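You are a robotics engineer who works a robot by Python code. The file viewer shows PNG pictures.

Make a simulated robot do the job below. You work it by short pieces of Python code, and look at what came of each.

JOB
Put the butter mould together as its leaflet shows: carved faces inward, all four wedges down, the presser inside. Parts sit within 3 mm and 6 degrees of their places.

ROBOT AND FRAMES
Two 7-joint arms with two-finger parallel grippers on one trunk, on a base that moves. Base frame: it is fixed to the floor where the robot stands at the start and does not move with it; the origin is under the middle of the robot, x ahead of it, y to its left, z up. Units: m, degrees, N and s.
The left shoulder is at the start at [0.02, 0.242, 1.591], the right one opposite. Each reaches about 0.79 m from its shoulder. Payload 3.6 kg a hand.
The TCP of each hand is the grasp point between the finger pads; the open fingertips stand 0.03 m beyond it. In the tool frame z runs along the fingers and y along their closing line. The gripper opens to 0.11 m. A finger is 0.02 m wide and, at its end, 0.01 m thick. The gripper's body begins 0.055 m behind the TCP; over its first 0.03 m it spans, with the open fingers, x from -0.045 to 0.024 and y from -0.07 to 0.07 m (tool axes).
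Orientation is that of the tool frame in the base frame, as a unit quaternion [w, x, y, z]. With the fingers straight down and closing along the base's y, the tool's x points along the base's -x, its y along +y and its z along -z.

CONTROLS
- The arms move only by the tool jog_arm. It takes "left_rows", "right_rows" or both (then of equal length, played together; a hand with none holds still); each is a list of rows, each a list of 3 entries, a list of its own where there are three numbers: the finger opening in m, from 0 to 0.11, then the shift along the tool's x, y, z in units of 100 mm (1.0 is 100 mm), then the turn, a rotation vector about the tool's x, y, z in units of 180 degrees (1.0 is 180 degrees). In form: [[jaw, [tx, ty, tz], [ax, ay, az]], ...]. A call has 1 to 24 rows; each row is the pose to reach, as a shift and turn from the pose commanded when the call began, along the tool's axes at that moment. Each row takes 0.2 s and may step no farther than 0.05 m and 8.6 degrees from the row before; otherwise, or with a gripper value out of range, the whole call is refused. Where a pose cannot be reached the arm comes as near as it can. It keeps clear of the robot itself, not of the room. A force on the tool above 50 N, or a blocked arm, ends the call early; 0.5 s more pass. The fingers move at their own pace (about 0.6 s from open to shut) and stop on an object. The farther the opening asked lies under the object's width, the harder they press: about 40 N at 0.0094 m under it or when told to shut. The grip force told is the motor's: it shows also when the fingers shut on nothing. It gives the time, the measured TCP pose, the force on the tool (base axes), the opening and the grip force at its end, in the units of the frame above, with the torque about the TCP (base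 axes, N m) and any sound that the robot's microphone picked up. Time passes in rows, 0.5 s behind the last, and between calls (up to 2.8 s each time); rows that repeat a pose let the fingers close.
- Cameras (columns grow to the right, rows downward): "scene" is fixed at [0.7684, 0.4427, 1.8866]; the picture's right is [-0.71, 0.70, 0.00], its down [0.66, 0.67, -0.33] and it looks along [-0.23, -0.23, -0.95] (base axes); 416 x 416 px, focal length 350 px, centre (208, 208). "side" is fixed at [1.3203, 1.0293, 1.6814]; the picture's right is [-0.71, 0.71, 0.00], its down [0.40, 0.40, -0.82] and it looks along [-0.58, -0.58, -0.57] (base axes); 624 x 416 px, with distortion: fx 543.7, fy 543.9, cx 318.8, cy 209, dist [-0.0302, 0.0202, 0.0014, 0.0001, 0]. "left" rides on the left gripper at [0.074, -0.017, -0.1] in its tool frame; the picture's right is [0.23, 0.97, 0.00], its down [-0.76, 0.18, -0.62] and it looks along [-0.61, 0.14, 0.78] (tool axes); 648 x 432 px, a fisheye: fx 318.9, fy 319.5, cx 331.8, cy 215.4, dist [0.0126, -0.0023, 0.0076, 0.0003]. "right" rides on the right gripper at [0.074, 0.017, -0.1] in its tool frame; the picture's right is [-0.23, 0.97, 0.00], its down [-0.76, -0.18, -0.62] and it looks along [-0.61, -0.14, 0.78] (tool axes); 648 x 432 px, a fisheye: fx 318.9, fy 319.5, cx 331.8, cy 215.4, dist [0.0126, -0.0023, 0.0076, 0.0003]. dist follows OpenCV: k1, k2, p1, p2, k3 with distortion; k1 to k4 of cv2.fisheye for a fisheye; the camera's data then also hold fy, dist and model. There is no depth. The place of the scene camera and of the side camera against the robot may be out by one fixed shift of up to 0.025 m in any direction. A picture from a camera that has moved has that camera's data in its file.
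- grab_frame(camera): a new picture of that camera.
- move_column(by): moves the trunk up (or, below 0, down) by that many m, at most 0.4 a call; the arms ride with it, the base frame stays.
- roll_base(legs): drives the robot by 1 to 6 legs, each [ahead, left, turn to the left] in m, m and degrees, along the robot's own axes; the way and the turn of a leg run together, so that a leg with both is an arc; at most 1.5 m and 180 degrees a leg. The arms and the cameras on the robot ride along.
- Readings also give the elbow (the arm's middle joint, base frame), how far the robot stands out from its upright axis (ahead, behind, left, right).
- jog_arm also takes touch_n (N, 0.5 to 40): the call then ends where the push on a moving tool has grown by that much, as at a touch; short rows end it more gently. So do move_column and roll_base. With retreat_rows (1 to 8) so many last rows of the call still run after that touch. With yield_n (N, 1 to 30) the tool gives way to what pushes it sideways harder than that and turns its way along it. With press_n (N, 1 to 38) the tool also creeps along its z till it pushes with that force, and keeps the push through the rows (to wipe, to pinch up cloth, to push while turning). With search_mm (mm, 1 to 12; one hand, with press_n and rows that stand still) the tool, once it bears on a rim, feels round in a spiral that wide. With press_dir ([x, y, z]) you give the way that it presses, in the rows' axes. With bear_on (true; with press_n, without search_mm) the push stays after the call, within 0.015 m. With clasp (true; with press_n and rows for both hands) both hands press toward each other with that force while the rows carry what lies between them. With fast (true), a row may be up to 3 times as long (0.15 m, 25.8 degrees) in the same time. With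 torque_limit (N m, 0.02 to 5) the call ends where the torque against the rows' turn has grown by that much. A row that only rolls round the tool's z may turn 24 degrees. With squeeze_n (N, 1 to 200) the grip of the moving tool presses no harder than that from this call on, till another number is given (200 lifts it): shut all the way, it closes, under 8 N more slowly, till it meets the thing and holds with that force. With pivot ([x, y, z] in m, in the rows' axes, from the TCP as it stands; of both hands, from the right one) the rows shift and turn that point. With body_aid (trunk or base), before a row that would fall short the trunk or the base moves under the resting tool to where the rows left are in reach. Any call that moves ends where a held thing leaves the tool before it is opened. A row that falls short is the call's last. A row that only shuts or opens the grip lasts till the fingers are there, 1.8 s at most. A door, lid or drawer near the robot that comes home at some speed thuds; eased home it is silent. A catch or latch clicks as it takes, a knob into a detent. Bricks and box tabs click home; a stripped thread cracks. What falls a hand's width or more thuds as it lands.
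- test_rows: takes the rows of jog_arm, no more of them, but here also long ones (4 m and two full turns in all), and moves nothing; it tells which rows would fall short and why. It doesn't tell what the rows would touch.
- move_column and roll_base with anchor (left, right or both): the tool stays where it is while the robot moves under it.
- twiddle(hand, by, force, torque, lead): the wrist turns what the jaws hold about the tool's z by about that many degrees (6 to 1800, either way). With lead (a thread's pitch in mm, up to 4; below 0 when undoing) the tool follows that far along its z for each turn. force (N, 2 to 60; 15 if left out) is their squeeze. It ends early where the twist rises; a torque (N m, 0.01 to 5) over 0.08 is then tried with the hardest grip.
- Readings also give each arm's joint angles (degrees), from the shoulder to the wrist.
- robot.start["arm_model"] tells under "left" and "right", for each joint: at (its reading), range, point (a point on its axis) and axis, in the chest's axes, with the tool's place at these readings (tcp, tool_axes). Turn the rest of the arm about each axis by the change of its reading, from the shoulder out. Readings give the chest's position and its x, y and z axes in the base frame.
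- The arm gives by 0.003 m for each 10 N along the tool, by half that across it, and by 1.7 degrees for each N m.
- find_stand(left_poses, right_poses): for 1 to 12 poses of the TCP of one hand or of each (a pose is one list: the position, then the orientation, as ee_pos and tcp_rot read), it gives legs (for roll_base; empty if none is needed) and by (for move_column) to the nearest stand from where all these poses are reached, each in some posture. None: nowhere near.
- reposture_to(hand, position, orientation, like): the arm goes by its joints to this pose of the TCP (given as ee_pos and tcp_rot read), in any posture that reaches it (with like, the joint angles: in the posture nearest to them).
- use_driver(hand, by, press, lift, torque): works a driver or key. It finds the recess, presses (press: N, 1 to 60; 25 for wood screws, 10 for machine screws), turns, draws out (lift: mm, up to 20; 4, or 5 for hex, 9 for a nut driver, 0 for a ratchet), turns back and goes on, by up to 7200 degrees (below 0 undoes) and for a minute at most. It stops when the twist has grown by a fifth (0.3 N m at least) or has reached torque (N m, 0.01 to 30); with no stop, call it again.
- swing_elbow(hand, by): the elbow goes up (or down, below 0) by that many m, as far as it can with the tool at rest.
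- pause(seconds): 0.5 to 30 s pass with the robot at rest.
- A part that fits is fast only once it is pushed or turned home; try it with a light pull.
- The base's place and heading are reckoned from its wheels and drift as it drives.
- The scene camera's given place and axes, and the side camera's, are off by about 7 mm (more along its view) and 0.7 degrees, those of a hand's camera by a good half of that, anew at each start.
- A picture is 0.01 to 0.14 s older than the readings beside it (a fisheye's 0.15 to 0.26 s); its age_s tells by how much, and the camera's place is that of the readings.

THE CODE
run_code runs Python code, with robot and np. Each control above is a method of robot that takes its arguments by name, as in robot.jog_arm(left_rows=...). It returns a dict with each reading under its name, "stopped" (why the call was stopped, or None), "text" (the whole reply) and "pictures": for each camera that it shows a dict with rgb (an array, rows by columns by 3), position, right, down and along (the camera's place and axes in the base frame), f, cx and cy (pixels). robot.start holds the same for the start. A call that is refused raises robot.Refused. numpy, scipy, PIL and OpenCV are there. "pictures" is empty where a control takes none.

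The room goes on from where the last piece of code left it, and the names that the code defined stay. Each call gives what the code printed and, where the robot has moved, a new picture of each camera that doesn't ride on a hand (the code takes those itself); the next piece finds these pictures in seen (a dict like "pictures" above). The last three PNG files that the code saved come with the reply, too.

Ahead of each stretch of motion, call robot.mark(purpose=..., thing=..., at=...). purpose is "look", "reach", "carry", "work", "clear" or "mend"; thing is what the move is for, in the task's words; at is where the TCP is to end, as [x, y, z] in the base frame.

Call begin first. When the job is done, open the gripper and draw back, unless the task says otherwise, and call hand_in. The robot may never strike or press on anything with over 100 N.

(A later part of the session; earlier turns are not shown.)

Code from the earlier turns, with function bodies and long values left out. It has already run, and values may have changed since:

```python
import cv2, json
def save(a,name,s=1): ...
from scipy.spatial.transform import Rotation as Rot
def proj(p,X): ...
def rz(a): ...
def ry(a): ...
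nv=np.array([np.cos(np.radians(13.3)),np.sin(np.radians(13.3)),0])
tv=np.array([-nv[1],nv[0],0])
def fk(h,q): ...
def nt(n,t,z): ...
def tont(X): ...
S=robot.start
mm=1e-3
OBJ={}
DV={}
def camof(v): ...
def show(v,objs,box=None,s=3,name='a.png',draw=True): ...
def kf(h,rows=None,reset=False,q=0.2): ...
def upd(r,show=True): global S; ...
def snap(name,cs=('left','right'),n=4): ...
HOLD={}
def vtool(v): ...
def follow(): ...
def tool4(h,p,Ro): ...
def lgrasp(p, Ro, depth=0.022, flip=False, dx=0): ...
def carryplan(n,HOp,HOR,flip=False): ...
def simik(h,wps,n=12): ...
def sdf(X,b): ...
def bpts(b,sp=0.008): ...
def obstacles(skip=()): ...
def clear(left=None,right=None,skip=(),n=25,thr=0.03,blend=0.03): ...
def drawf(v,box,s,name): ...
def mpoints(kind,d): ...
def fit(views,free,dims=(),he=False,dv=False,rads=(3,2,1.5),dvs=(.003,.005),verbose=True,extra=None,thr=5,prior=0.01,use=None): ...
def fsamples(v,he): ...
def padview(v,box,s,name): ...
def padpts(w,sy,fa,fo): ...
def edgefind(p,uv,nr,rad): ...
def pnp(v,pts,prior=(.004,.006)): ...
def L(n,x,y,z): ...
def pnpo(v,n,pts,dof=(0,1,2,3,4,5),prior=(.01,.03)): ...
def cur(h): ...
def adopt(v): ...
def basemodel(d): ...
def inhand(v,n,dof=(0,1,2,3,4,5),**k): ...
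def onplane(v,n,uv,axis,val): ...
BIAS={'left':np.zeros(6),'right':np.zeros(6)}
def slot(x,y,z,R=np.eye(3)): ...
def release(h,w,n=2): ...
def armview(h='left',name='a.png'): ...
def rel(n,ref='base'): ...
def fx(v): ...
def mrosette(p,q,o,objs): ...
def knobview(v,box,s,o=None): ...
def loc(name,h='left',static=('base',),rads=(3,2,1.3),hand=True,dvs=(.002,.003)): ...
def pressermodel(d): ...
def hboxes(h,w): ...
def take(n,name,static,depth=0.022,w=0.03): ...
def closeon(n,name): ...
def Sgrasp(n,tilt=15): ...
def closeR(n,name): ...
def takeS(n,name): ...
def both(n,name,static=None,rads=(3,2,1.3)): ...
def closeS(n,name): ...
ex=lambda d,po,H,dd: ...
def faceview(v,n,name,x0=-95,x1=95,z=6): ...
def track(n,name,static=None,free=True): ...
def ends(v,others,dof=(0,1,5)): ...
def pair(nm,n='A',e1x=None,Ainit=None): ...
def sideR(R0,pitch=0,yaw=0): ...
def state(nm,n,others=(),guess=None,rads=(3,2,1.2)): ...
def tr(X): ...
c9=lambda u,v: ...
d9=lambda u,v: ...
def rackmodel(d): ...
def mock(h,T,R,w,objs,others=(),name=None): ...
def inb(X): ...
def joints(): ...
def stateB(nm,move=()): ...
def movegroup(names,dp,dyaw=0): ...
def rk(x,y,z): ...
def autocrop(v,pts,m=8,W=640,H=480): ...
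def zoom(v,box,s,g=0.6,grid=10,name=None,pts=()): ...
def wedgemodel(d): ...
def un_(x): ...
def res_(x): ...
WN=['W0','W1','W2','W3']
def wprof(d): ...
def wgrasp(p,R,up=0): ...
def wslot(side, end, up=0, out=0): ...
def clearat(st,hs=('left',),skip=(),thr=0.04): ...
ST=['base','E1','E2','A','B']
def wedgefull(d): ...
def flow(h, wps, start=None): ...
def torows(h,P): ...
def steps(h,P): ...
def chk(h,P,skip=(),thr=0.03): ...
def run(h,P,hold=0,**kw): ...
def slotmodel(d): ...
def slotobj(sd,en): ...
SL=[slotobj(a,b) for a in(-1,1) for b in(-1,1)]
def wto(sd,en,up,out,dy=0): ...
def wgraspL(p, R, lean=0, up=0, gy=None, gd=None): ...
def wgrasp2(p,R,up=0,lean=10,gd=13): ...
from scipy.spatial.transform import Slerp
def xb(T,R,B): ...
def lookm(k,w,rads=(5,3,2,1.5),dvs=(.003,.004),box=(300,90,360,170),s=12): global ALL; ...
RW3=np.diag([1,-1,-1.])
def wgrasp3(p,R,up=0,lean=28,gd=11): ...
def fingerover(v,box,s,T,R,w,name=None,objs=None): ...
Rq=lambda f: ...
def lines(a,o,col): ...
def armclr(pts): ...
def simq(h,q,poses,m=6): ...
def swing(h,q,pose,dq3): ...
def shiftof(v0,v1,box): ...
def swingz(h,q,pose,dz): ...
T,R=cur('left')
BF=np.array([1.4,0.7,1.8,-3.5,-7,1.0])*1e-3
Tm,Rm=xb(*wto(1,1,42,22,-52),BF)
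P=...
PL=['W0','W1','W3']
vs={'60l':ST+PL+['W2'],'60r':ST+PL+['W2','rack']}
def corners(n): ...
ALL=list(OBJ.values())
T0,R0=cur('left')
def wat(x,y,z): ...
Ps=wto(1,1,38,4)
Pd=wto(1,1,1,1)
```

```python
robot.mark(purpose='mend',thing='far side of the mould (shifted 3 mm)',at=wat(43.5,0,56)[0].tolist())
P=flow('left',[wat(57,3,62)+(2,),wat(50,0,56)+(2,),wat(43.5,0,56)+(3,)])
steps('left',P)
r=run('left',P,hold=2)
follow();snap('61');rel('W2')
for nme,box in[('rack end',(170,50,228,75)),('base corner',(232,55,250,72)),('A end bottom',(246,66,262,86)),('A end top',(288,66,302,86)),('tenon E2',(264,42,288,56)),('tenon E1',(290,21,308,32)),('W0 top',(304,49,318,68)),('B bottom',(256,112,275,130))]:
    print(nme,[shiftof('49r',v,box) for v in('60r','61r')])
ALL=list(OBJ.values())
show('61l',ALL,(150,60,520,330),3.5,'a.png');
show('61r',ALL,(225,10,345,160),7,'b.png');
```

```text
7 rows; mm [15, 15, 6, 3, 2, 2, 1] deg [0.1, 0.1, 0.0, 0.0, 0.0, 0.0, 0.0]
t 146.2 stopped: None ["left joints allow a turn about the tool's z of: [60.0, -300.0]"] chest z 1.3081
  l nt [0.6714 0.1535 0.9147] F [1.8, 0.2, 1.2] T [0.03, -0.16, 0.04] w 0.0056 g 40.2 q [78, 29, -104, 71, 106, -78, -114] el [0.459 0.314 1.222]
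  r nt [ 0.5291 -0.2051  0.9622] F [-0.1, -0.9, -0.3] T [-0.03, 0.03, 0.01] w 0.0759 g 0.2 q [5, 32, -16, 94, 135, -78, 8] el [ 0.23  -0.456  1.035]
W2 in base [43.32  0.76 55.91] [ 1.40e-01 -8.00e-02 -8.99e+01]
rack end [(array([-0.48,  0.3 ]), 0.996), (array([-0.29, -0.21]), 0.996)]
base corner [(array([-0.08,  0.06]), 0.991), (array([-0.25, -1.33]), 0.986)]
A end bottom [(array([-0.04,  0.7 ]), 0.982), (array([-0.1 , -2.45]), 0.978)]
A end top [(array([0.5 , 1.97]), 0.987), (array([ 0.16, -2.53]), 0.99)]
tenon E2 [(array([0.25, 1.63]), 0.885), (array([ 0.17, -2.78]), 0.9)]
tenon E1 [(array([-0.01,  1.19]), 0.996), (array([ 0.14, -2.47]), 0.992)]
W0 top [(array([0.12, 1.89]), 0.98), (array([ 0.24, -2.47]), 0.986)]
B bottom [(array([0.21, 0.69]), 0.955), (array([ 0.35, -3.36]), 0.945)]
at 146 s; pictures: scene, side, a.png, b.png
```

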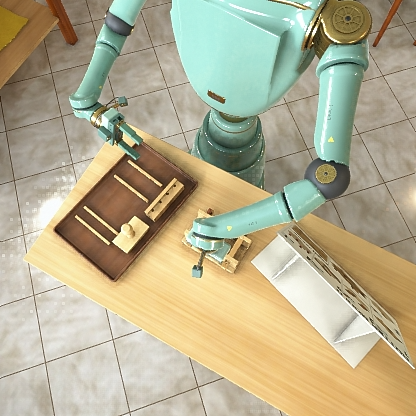

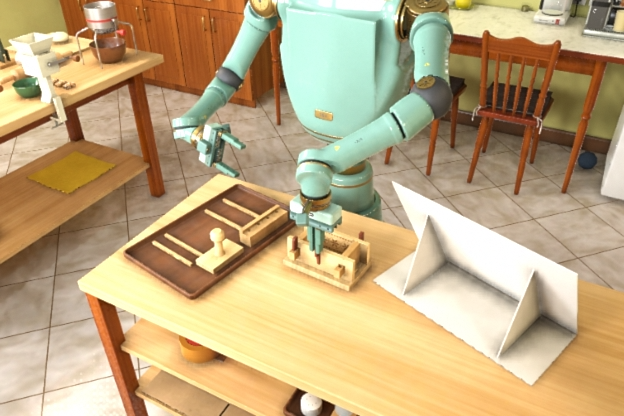

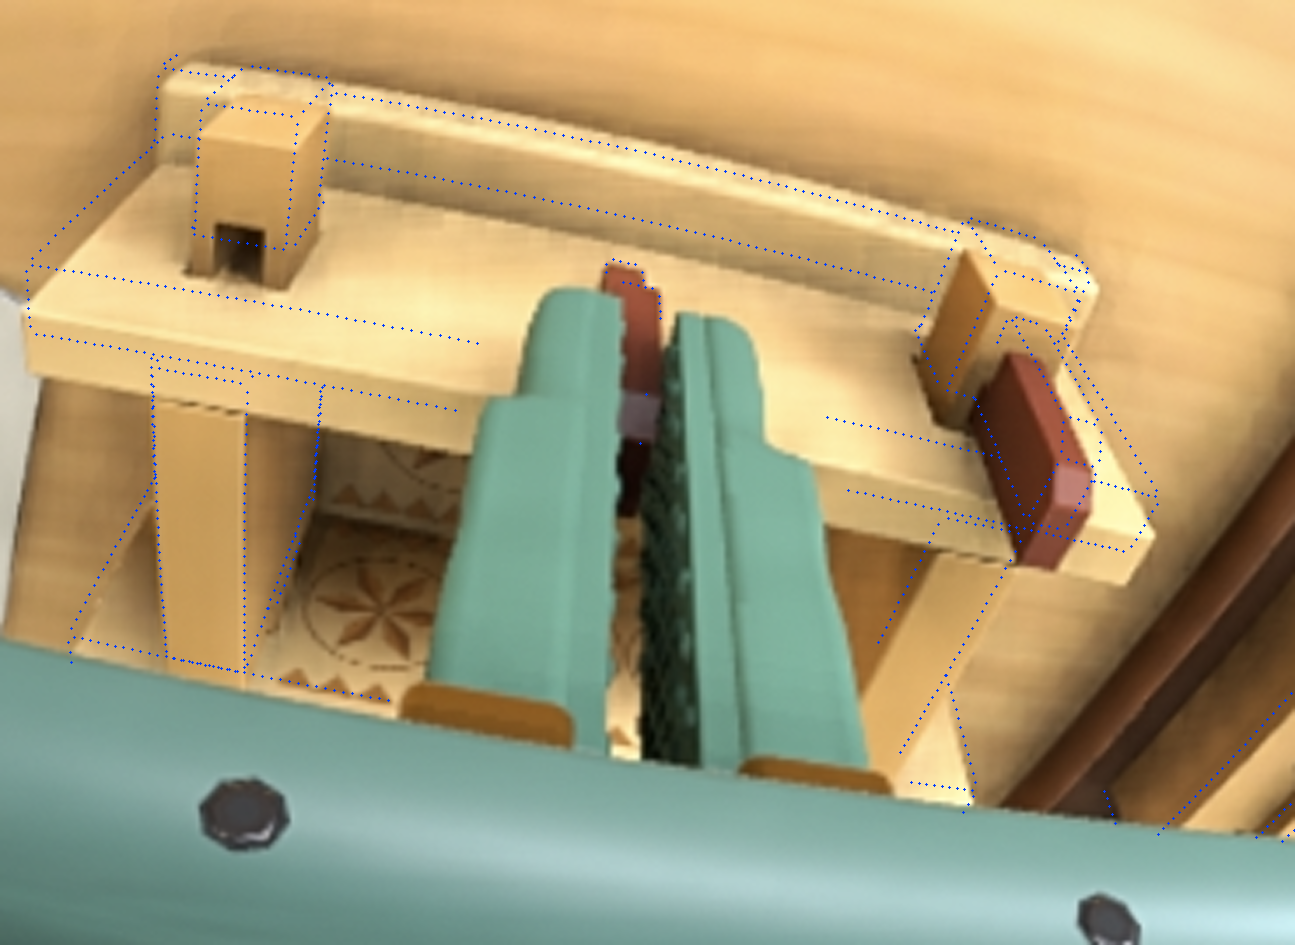

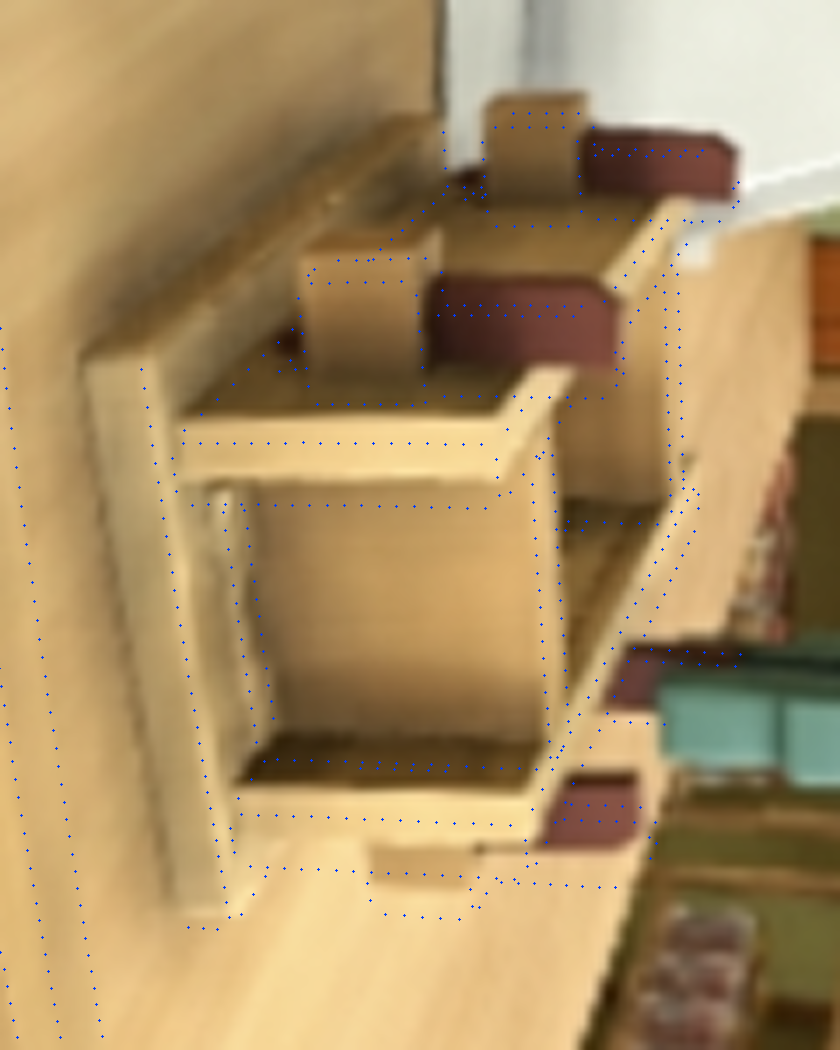

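```python
ex=OBJ['base']['R'][:,0].copy()
OBJ['base']['p']=OBJ['base']['p']-ex*0.0017
for n,dd in [('E1',5),('E2',5.2),('A',4.8),('B',5.8),('W0',5.2),('W1',5),('W3',5.5)]: OBJ[n]['p']=OBJ[n]['p']-ex*dd*mm
DV['61r']=np.zeros(6)
vs={'61l':ST+PL+['W2'],'61r':ST+PL+['W2','rack']}
fit({'61l':vs['61l']},{},dv=True,rads=(4,3,2),dvs=(.003,.004),use=ST+PL)
fr={n:range(6) for n in ['E1','E2','A','B']+PL};fr['base']=[0,1,5]
fit(vs,fr,dv=['61l'],rads=(2.5,2,1.5),dvs=(.002,.004),use=ST+PL,prior=0.004,verbose=True)
for n in ['E1','E2','A','B']+PL: rel(n)
corners('A');corners('B')
adopt('61l');follow();rel('W2')
SL=[slotobj(a,b) for a in(-1,1) for b in(-1,1)]
ALL=list(OBJ.values())
show('61l',ALL+SL,(150,60,520,330),3.5,'a.png');
show('61r',ALL,(225,10,345,160),7,'b.png');
```

```text
n 736 ros 0 rms 0.365
  61l [ 0.18  0.33 -2.89  1.43 12.72 -2.38] sd [0.13 0.19 0.12 1.95 1.66 1.16]
n 1080 ros 0 rms 0.328
  E1 nt [0.6135 0.2173 0.8449] rpy [ 9.008e+01 -9.000e-02  1.327e+01] sd [0.38 0.7  0.39 3.32 3.41 2.88]
  E2 nt [0.6138 0.0901 0.8458] rpy [ 9.013e+01 -2.000e-02  1.331e+01] sd [0.28 0.7  0.27 3.55 3.03 3.18]
  A nt [0.5764 0.1534 0.8449] rpy [9.0580e+01 8.0000e-02 1.0347e+02] sd [0.24 0.7  0.32 2.63 3.54 2.43]
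  B nt [0.6524 0.1539 0.8454] rpy [ 90.39  -0.12 -76.64] sd [0.27 0.69 0.27 2.55 2.68 2.13]
  W0 nt [0.5693 0.0889 0.8565] rpy [  0.35   0.27 103.22] sd [0.4  3.82 1.11 4.   3.94 4.  ]
  W1 nt [0.5696 0.2165 0.8564] rpy [2.0000e-02 5.0000e-02 1.0331e+02] sd [0.44 3.92 1.06 4.   3.98 4.  ]
  W3 nt [0.6599 0.0911 0.8593] rpy [  0.99  -0.65 -76.86] sd [0.36 0.82 0.58 3.67 3.67 3.86]
  base nt [0.6148 0.1533 0.8131] rpy [ 0.    0.   13.05] sd [0.35 0.67 2.68]
  61l [-1.42  0.62 -2.24  0.79  7.12 -0.33] sd [0.31 0.73 0.29 2.42 2.46 2.04]
E1 in base [-1.62 64.02 31.83] [ 9.008e+01 -9.000e-02  2.200e-01]
E2 in base [ -0.71 -63.2   32.74] [ 9.013e+01 -2.000e-02  2.600e-01]
A in base [-38.36   0.    31.82] [9.058e+01 8.000e-02 9.042e+01]
B in base [37.56  0.81 32.38] [ 90.39  -0.12 -89.7 ]
W0 in base [-45.19 -64.55  43.44] [ 0.35  0.27 90.16]
W1 in base [-45.45  63.04  43.32] [2.000e-02 5.000e-02 9.026e+01]
W3 in base [ 45.39 -62.    46.22] [  0.99  -0.65 -89.92]
A [(-38.2, -63.04, 1.91), (-37.59, -62.95, 61.91), (-39.12, 62.96, 1.73), (-38.52, 63.05, 61.73)]
B [(38.09, -62.25, 2.51), (37.69, -62.12, 62.51), (37.42, 63.75, 2.24), (37.02, 63.87, 62.24)]
bias left [ 0.7  1.8  0.8 -2.9  0.2  1.4]
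W2 in base [44.62  2.   53.76] [-2.400e-01  6.000e-02 -8.976e+01]
at 146 s; pictures: a.png, b.png
```

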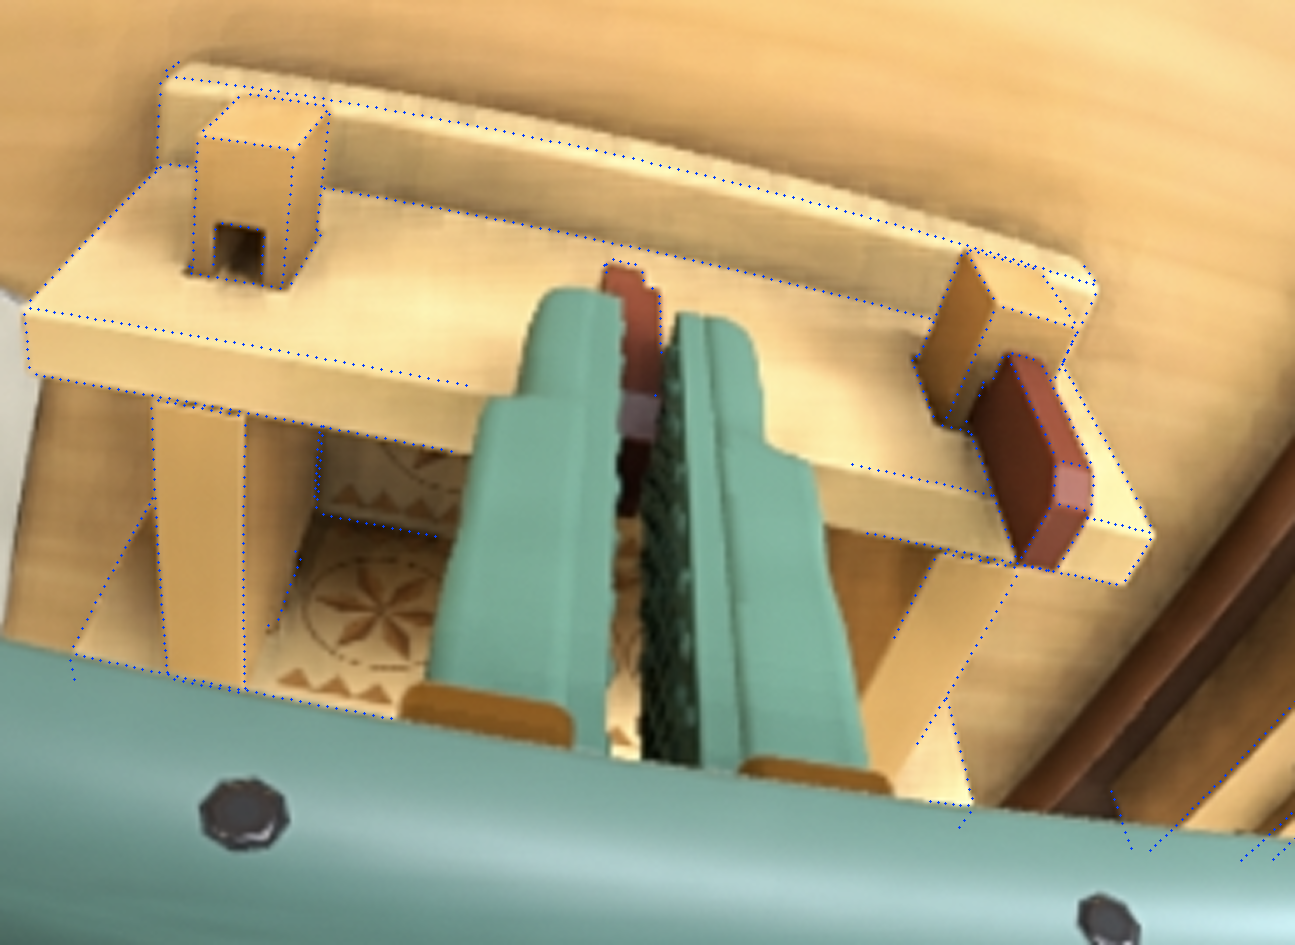

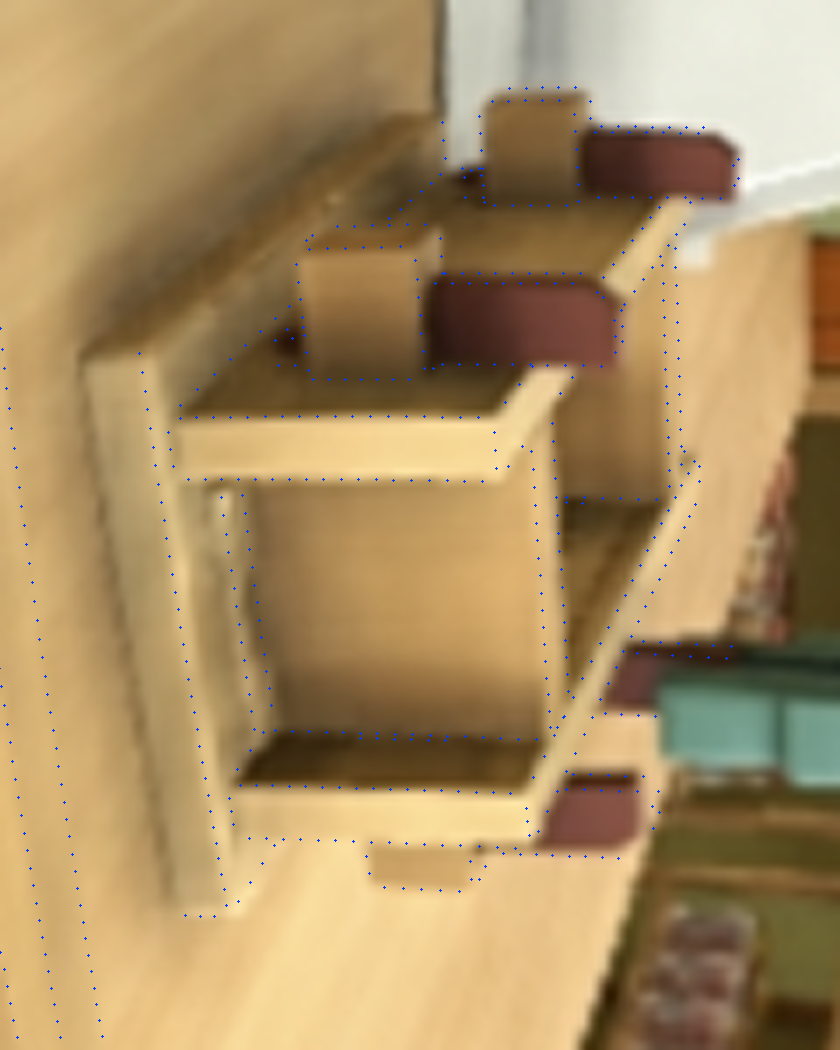

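```python
Ts,Rs=wto(1,1,37.5,4.5,0)
P=flow('left',[wat(50,6,64)+(2,),wat(51,34,84)+(2,),(Ts,Rs,3)])
chk('left',P,thr=0.04)
Cc=np.array(S['chest position']);CA=np.array(S['chest axes']).T
print(simq('left',S['left_joint angles'],[cur('left')]+[p[:2] for p in P]+[wto(1,1,0,1)],2))
robot.mark(purpose='carry',thing='fourth wedge',at=wto(1,1,0,0.6)[0].tolist())
r=run('left',P,hold=2)
follow()
lookm('62','W2',dvs=(.002,.003))
print(armclr(fk('left',S['left_joint angles'])[2]),inb(OBJ['E1']['p']))
show('62r',ALL,(255,40,375,150),7,'b.png');
```

```text
7 rows; mm [5, 7, 16, 17, 12, 11, 6] deg [0.2, 0.2, 0.0, 0.0, 0.0, 0.0, 0.0]
clearances: [('l.held', 'B', (0.9), 0.0), ('l.held', 'E1', (6.6), 1.0), ('l.tips', 'B', (10.7), 0.0), ('l.held', 'base', (19.5), 0.0), ('l.fing', 'B', (26.3), 0.0), ('l.held', 'table', (34.3), 0.0)]
every row is in reach
(array([  76.62046511,   35.45406011, -102.45430295,   68.70620726,
        105.86212419,  -75.98022359, -123.39373328]), array([0.444, 0.344, 1.222]), array([ 37.,  72., 137.]), np.float64(5.864906956803775e-08))
t 148.1 stopped: None ["left joints allow a turn about the tool's z of: [50.0, -300.0]"] chest z 1.3058
  l nt [0.6731 0.2141 0.9403] F [0.1, -0.2, 0.2] T [0.01, 0.03, 0.04] w 0.0056 g 39.7 q [82, 37, -103, 74, 109, -80, -120] el [0.444 0.352 1.242]
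  r nt [ 0.5289 -0.2052  0.9623] F [-0.4, -0.1, -0.7] T [0.0, 0.03, 0.0] w 0.0759 g 0.1 q [5, 32, -16, 94, 135, -78, 8] el [ 0.227 -0.456  1.035]
n 484 ros 1 rms 0.441
  62l [-0.58 -1.36 -1.85  0.98 -0.8  -1.82] sd [0.21 0.2  0.29 1.93 1.46 1.08]
bias left [ 0.2  0.4 -1.1 -1.9 -0.6 -0.5]
W2 in base [46.39 62.67 78.86] [ 2.000e-02  3.000e-02 -9.015e+01]
[ 68.  90. 168.] [-1.62 64.02 31.83]
at 148 s; pictures: scene, side, a.png, b.png
```

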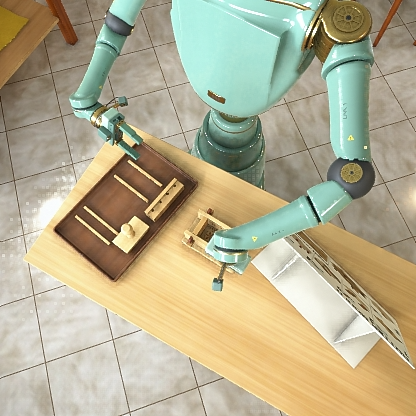

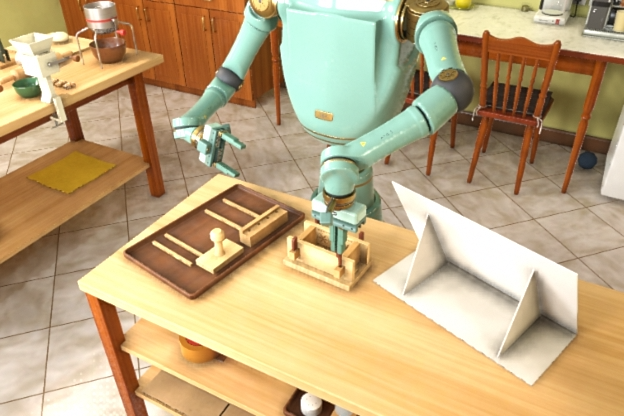

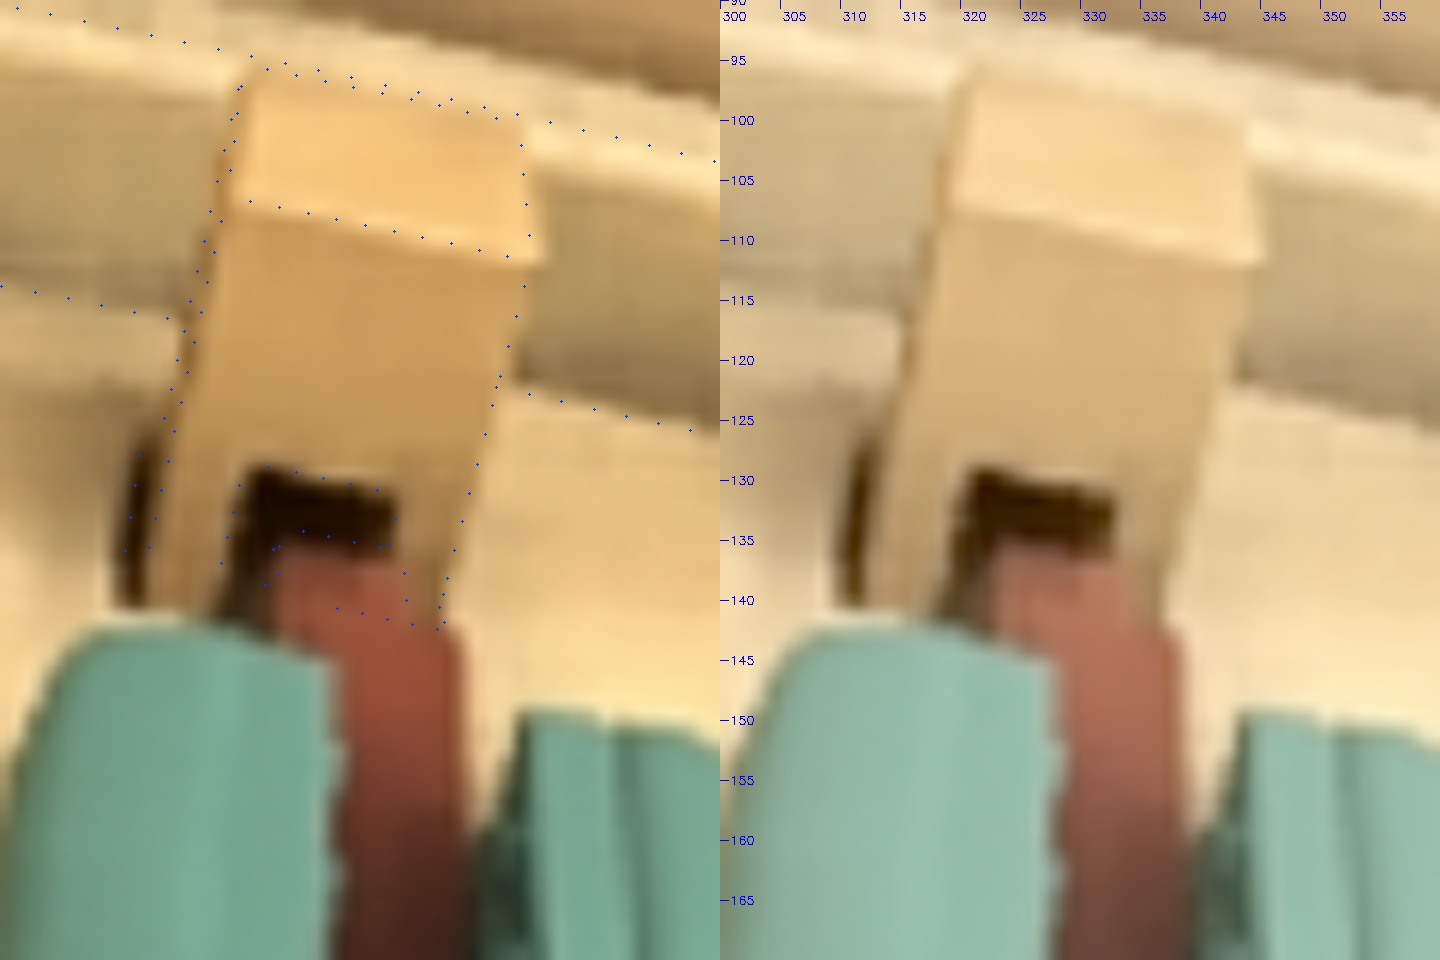

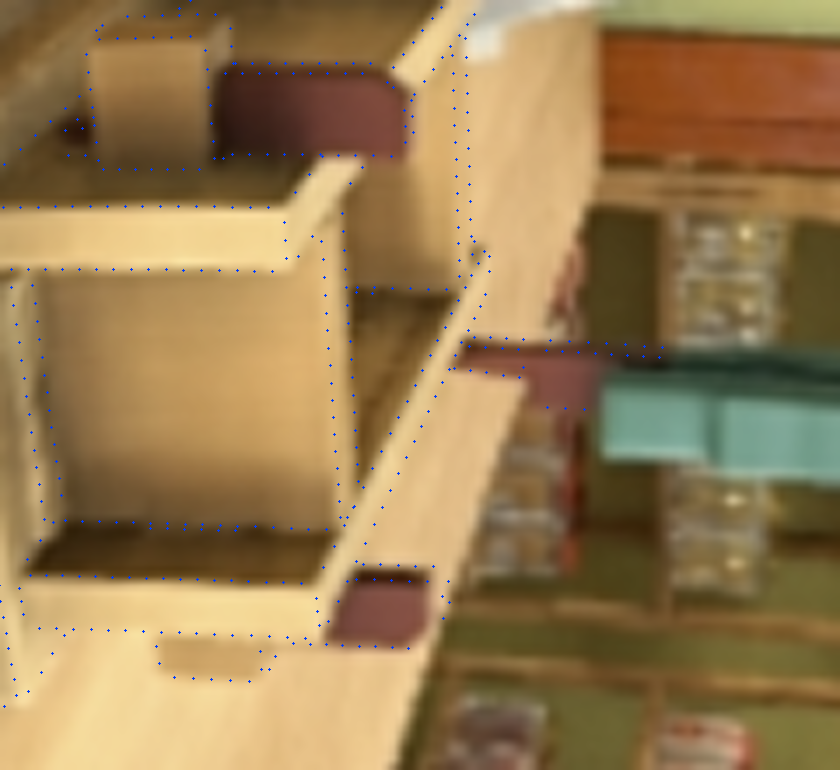

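```python
P=[wto(1,1,u,o,-0.7)+(0.0,) for u,o in[(33.5,3.0),(31,2.8),(28,2.6),(24,2.4),(19,2.2),(14,2.0),(9,1.8),(4,1.6),(0.5,1.5),(-2.5,1.5),(-5,1.5),(-7,1.5)]]
r=run('left',P,touch_n=7)
follow();rel('W2')
lookm('63','W2',rads=(3,2,1.5),dvs=(.002,.002),box=(290,85,370,175),s=9)
show('63r',ALL,(255,40,375,150),7,'b.png');
```

```text
t 151.3 stopped: stopped in row 12 (left hand): the force on the tool changed by as much as was asked; the commanded pose now lies on the row's line, as far along as the tool got ["left joints allow a turn about the tool's z of: [50.0, -310.0]", "stopped in row 12 (left hand): the force on the tool changed by as much as was asked; the commanded pose now lies on the row's line, as far along as the tool got"] chest z 1.3058
  l nt [0.673  0.2158 0.9059] F [0.3, 1.4, 3.1] T [0.02, -0.01, -0.01] w 0.0056 g 40.1 q [77, 35, -103, 69, 106, -76, -123] el [0.445 0.343 1.219]
  r nt [ 0.5286 -0.2051  0.9624] F [-0.6, -0.5, -0.1] T [0.0, -0.02, 0.01] w 0.0759 g 0.1 q [5, 32, -16, 94, 135, -78, 8] el [ 0.227 -0.456  1.035]
W2 in base [46.03 64.11 43.44] [ 1.100e-01 -2.000e-02 -9.021e+01]
n 396 ros 1 rms 0.552
  63l [-0.86 -0.38 -0.37  3.23 -7.14  0.78] sd [0.18 0.13 0.24 1.65 1.48 1.  ]
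bias left [-0.7  0.  -1.4  1.3 -7.8  0.3]
W2 in base [45.48 64.   42.97] [ 5.500e-01  7.000e-02 -9.017e+01]
at 151 s; pictures: scene, side, a.png, b.png
```

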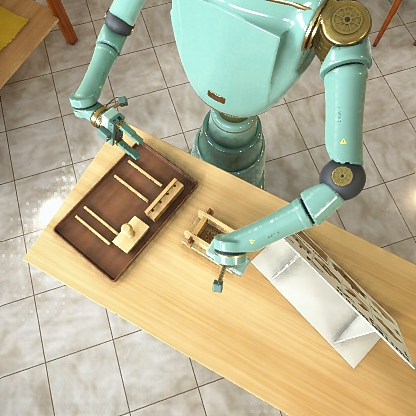

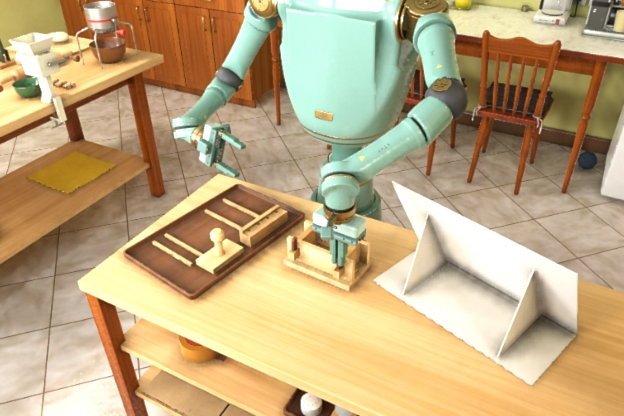

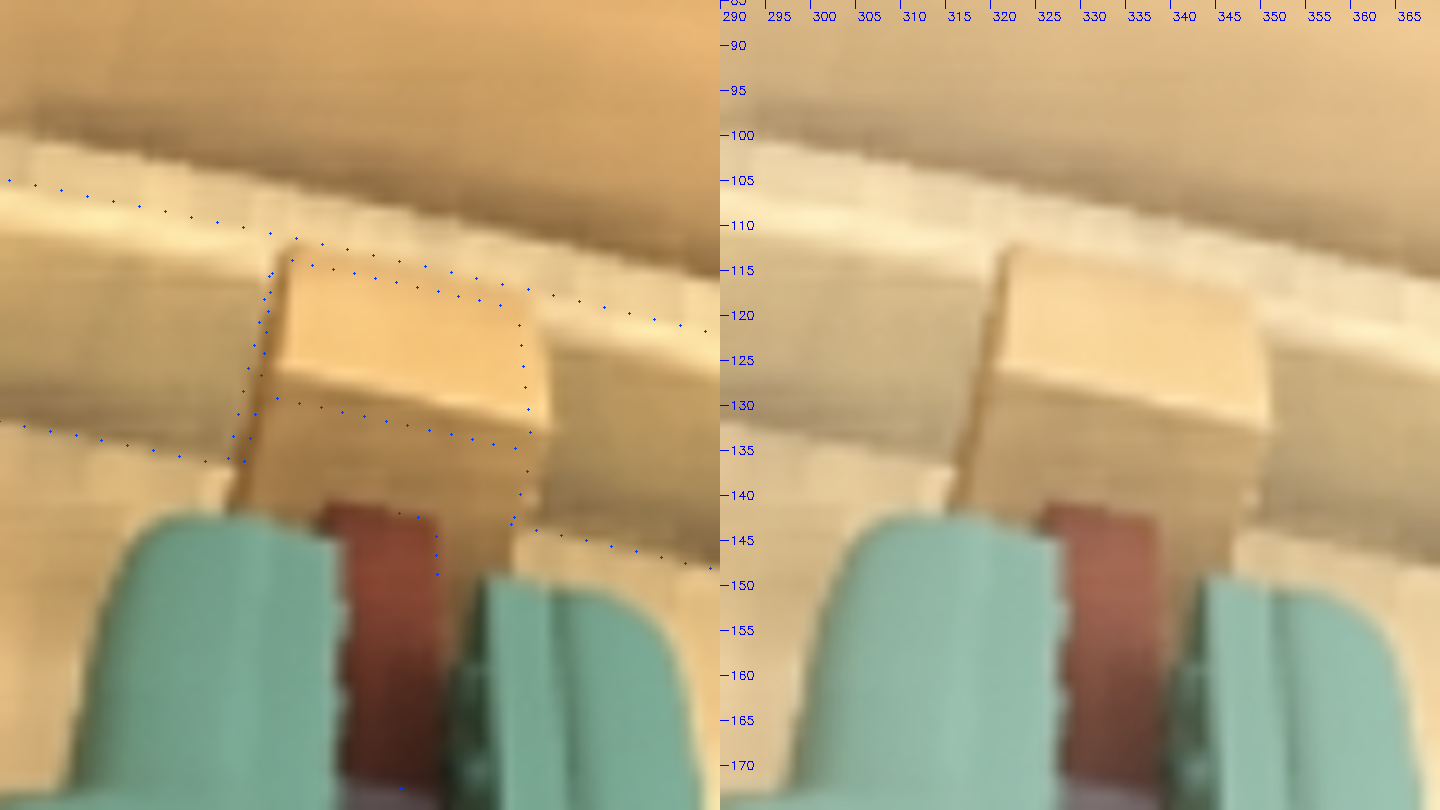

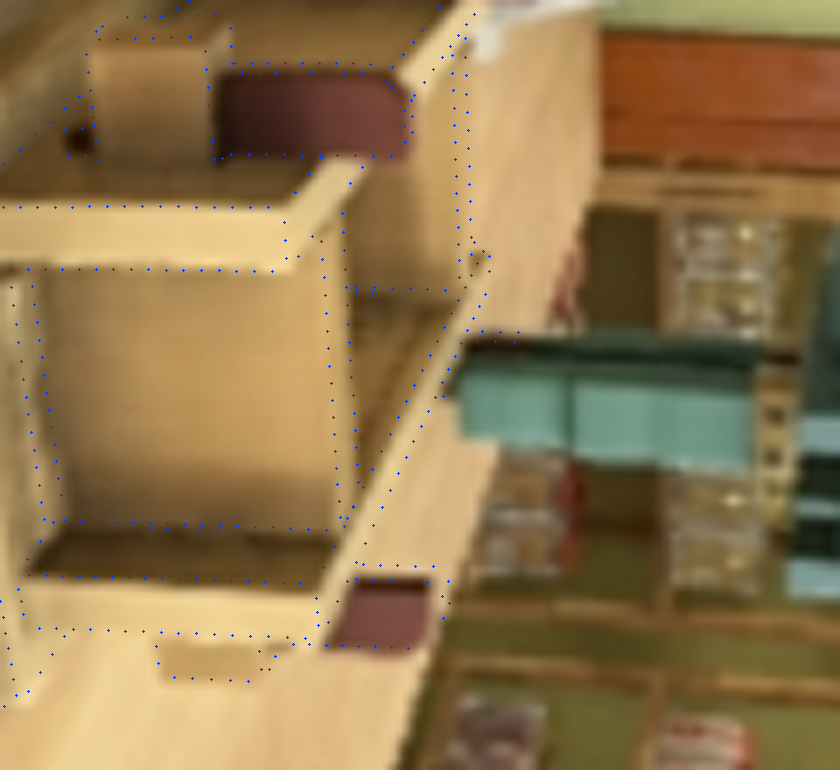

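```python
BM={h:BIAS[h].copy() for h in BIAS}
fit({v:['P','rack'] for v in('49l','58l','59l','50l')},{'P':[0,1,2,5]},rads=(3,2,1.5),use=['P'])
def rings(v,o,box,s,rs):
    a=show(v,[OBJ['P']],box,s,None);q=camof(v);th=np.linspace(0,2*np.pi,40)
    for z,r_ in rs: cv2.polylines(a,[((proj(q,(np.c_[r_*np.cos(th),r_*np.sin(th),z+0*th]*mm)@o['R'].T+o['p'])-box[:2])*s).astype(np.int32)],False,(255,0,0),1)
    return a
RS_=[(14.2,13.5),(22,10.5),(54,9.5),(65,17),(78,17),(86,11.5)]
save(np.hstack([rings('49l',OBJ['P'],(370,100,570,290),3.4,RS_),rings('58l',OBJ['P'],(410,110,610,300),3.4,RS_)]),'a.png')
def pgrasp(p,R,up=0,lean=27,beyond=13):
    Rl=ry(-lean)@RW3;c=np.array([0,0,71.5+up])*mm
    return p+R@(c-Rl[:,2]*(30-beyond)*mm),R@Rl
hb=HOLD.pop('left');T,R=cur('left')
o=OBJ['P'];Pgp=pgrasp(o['p'],o['R']);Php=pgrasp(o['p'],o['R'],38);Pup=pgrasp(o['p'],o['R'],95)
Psp=pgrasp(*slot(0,0,67,rz(90)));Pdp=pgrasp(*slot(0,0,8,rz(90)));Pcp=pgrasp(*slot(0,-70,88,rz(80)))
sl=Slerp([0,1],Rot.from_matrix([Pup[1],Pcp[1]]))
seq=[(T+[0,0,0.03],R),Php,Pgp,Pup]+[(Pup[0]*(1-f)+Pcp[0]*f,sl(f).as_matrix()) for f in(.25,.5,.75,1)]+[Psp,Pdp]
print([tont(s[0]).round(3).tolist() for s in seq])
print(robot.test_rows(left_rows=torows('left',[(a,b,0.04) for a,b in seq]))['text'])
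Cc=np.array(S['chest position']);CA=np.array(S['chest axes']).T
for k in(3,4,8,9,10): print(simq('left',S['left_joint angles'],[cur('left')]+seq[:k]))
for TT,RR in(Pgp,Psp,Pdp): clearat({'left':(TT,RR,0.046),'right':cur('right')+(0.076,)},skip=['P'],thr=0.06)
p,Rw=slot(0,0,67,rz(90));a=mock('left',*Psp,0.034,[OBJ[k] for k in ST+WN]+[dict(k='presser',p=p,R=Rw)]);save(cv2.resize(a,None,fx=1.6,fy=1.6),'b.png')
HOLD['left']=hb
```

```text
n 669 ros 0 rms 0.26
  P nt [ 0.7445 -0.0885  0.805 ] rpy [0.   0.   8.47] sd [0.12 0.05 0.18 1.01]
[[0.673, 0.217, 0.935], [0.737, -0.088, 0.93], [0.737, -0.088, 0.892], [0.737, -0.088, 0.987], [0.706, -0.047, 0.987], [0.675, -0.006, 0.987], [0.644, 0.035, 0.987], [0.613, 0.076, 0.988], [0.615, 0.146, 0.967], [0.615, 0.146, 0.908]]
every row is in reach
(array([  66.69699361,   -9.01067331,  -92.99420377,   38.16353043,
         64.71556784,  -62.36999153, -105.90251857]), array([0.459, 0.109, 1.166]), array([ 40.,  73., 127.]), np.float64(3.162315763800592e-08))
(array([ 74.83759723,  -1.33040676, -88.50796439,  57.87857562,
        71.91506155, -79.5267276 , -96.08170281]), array([0.483, 0.15 , 1.206]), array([ 40.,  73., 127.]), np.float64(5.053751408792845e-06))
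(array([  78.86766993,   16.65549649,  -97.2212609 ,   86.73195376,
        108.99683286, -127.48848753,   17.05813072]), array([0.484, 0.248, 1.224]), array([ 40.,  73., 119.]), np.float64(2.9148109555152434e-09))
(array([  76.4762202 ,   25.6324615 ,  -96.6592873 ,   87.13420697,
        106.40700625, -124.16345836,   17.41840423]), array([0.467, 0.295, 1.215]), array([ 40.,  73., 119.]), np.float64(5.404849813231993e-09))
(array([  69.17081478,   22.8104181 ,  -95.99125805,   79.3634426 ,
         95.92309137, -116.85256885,   11.06760297]), array([0.458, 0.281, 1.179]), array([ 40.,  73., 100.]), np.float64(6.4210882239706304e-09))
    [('l.tips', 'table', 59.4)]
    [('l.tips', 'B', 60.0)]
    [('l.tips', 'B', 1.0), ('l.tips', 'A', 1.6), ('l.fing', 'B', 15.2), ('l.fing', 'A', 15.8), ('l.fing', 'W3', 41.9), ('l.tips', 'E1', 42.6), ('l.fing', 'W0', 45.6), ('l.tips', 'W1', 46.7), ('l.fing', 'E2', 46.9)]
at 151 s; pictures: scene, side, a.png, b.png
```

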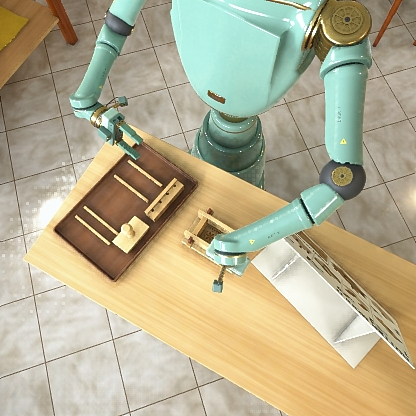

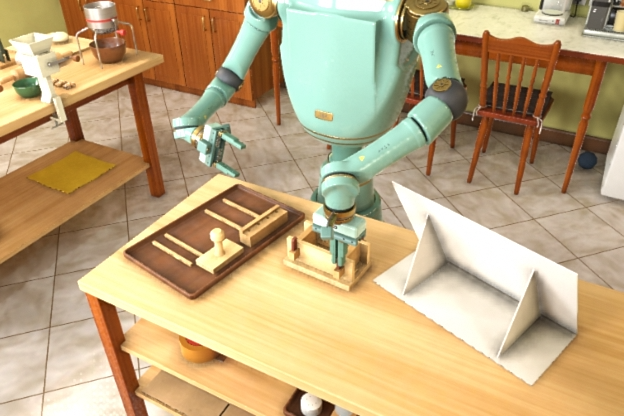

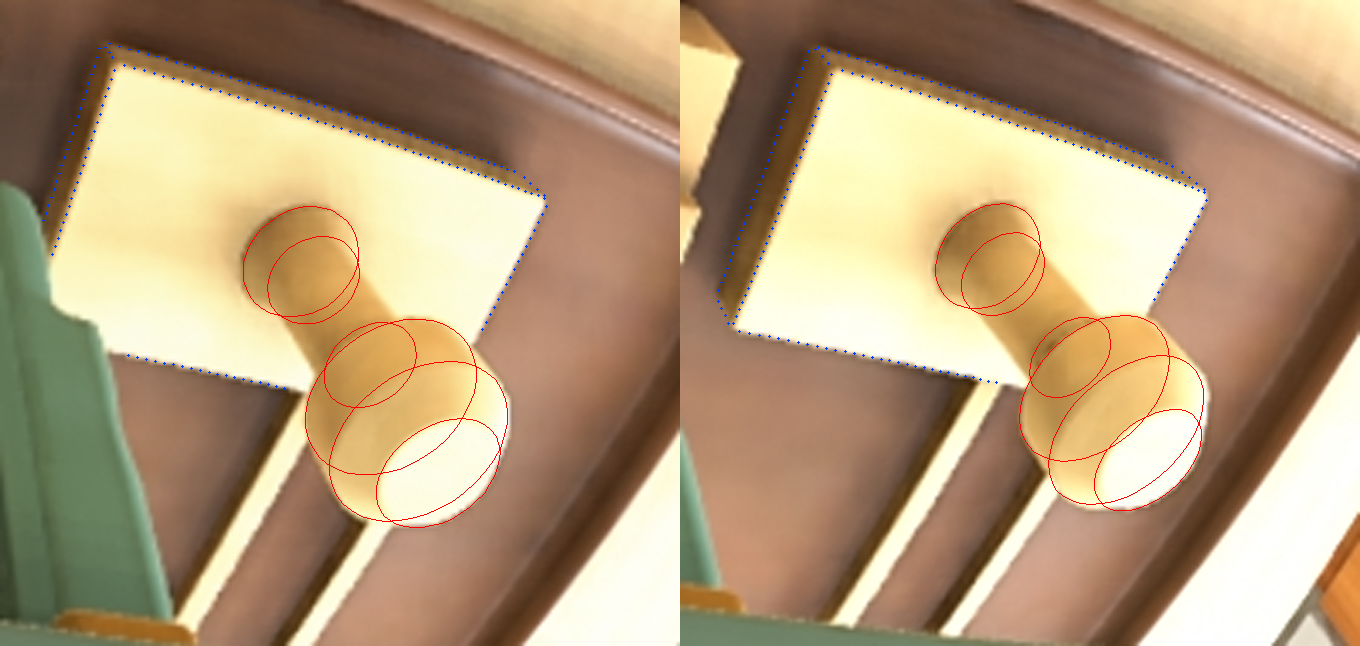

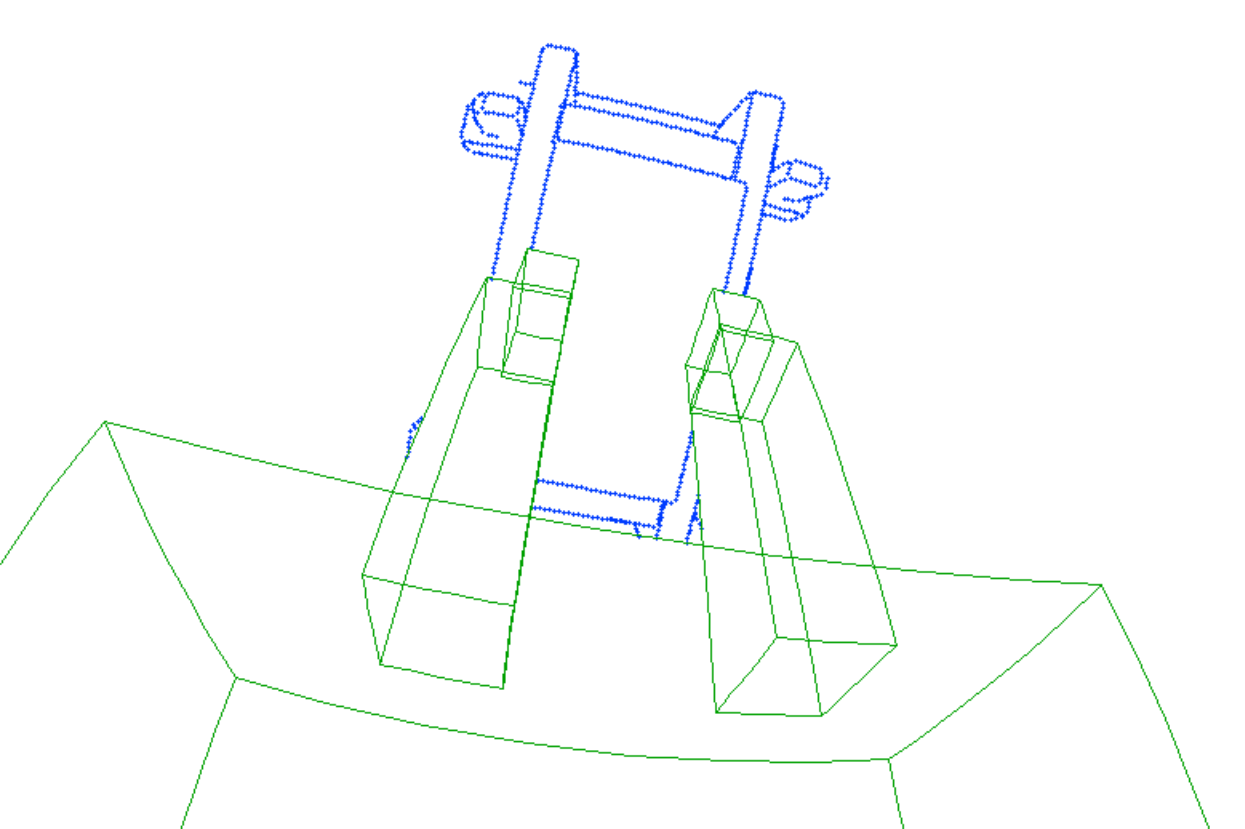

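```python
follow()
T,R=cur('left')
robot.mark(purpose='clear',thing='fourth wedge',at=(T+[0,0,0.026]).tolist())
release('left',0.02,1);del HOLD['left']
T,R=cur('left')
o=OBJ['P'];BP=np.array([0.0,-0.3,0.0,-5,1,0.])*1e-3
Th,Rh=xb(*pgrasp(o['p'],o['R'],34,27,11),BP)
sl=Slerp([0,1],Rot.from_matrix([R,Rh]))
P=flow('left',[(T+[0,0,0.027]+0.001*nv,R,2,0.02),(T+[0,0,0.04]-0.045*tv+0.014*nv,sl(.12).as_matrix(),2,0.026),(nt(0.715,0.05,0.948),sl(.6).as_matrix(),3,0.042),(Th+[0,0,0.008]+0.014*tv,sl(.96).as_matrix(),4,0.052),(Th,Rh,2,0.052)])
chk('left',P,thr=0.04)
print(simq('left',S['left_joint angles'],[cur('left')]+[p[:2] for p in P],2))
robot.mark(purpose='reach',thing='presser',at=Th.tolist())
r=run('left',P,hold=2)
BIAS['left']=BP.copy();snap('64')
ALL=list(OBJ.values())
fit({'64l':['P','rack']},{},dv=True,rads=(5,3,2,1.5),dvs=(.003,.003))
save(rings('64l',OBJ['P'],(200,40,470,330),3.4,RS_),'a.png')
show('64r',ALL,(200,0,400,260),4,'b.png');
```

```text
! left off the aim by [-0.9 -0.4 -2.7] [0.   0.11 0.07]
13 rows; mm [12, 14, 18, 31, 37, 45, 41, 37, 37, 31, 19, 10, 5] deg [0.0, 0.0, 1.1, 2.2, 3.7, 5.1, 4.3, 3.2, 2.9, 2.3, 1.4, 0.7, 0.4]
clearances: [('l.tips', 'B', (3.6), 0.0), ('l.tips', 'W2', (6.4), 0.0), ('l.fing', 'W2', (6.4), 0.0), ('l.tips', 'P', (9.2), 0.97), ('l.fing', 'B', (13.0), 0.0), ('l.tips', 'E1', (16.1), 0.0), ('l.fing', 'E1', (21.3), 0.0), ('l.fing', 'P', (21.6), 1.0), ('l.tips', 'W3', (29.2), 0.36), ('l.fing', 'W3', (39.8), 0.35)]
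every row is in reach
(array([ 71.41418539,  -4.82782294, -95.71568862,  48.84560657,
        68.41076032, -68.03847006, -98.89393992]), array([0.473, 0.131, 1.186]), array([ 39.,  72., 131.]), np.float64(3.8137945604978436e-09))
t 155.2 stopped: None ["left joints allow a turn about the tool's z of: [70.0, -280.0]"] chest z 1.306
  l nt [ 0.7366 -0.0874  0.927 ] F [-0.7, 0.2, -0.5] T [0.02, 0.0, 0.0] w 0.0517 g 0.0 q [76, -6, -105, 48, 76, -64, -98] el [0.481 0.123 1.207]
  r nt [ 0.5289 -0.2052  0.9623] F [-0.7, -0.3, 0.9] T [0.02, 0.01, -0.04] w 0.0759 g 0.0 q [5, 32, -16, 94, 135, -78, 8] el [ 0.227 -0.456  1.035]
n 136 ros 0 rms 0.211
  64l [-0.03  1.01  1.87  0.29  0.34  0.81] sd [0.36 0.34 0.3  2.94 2.91 1.5 ]
at 155 s; pictures: scene, side, a.png, b.png
```

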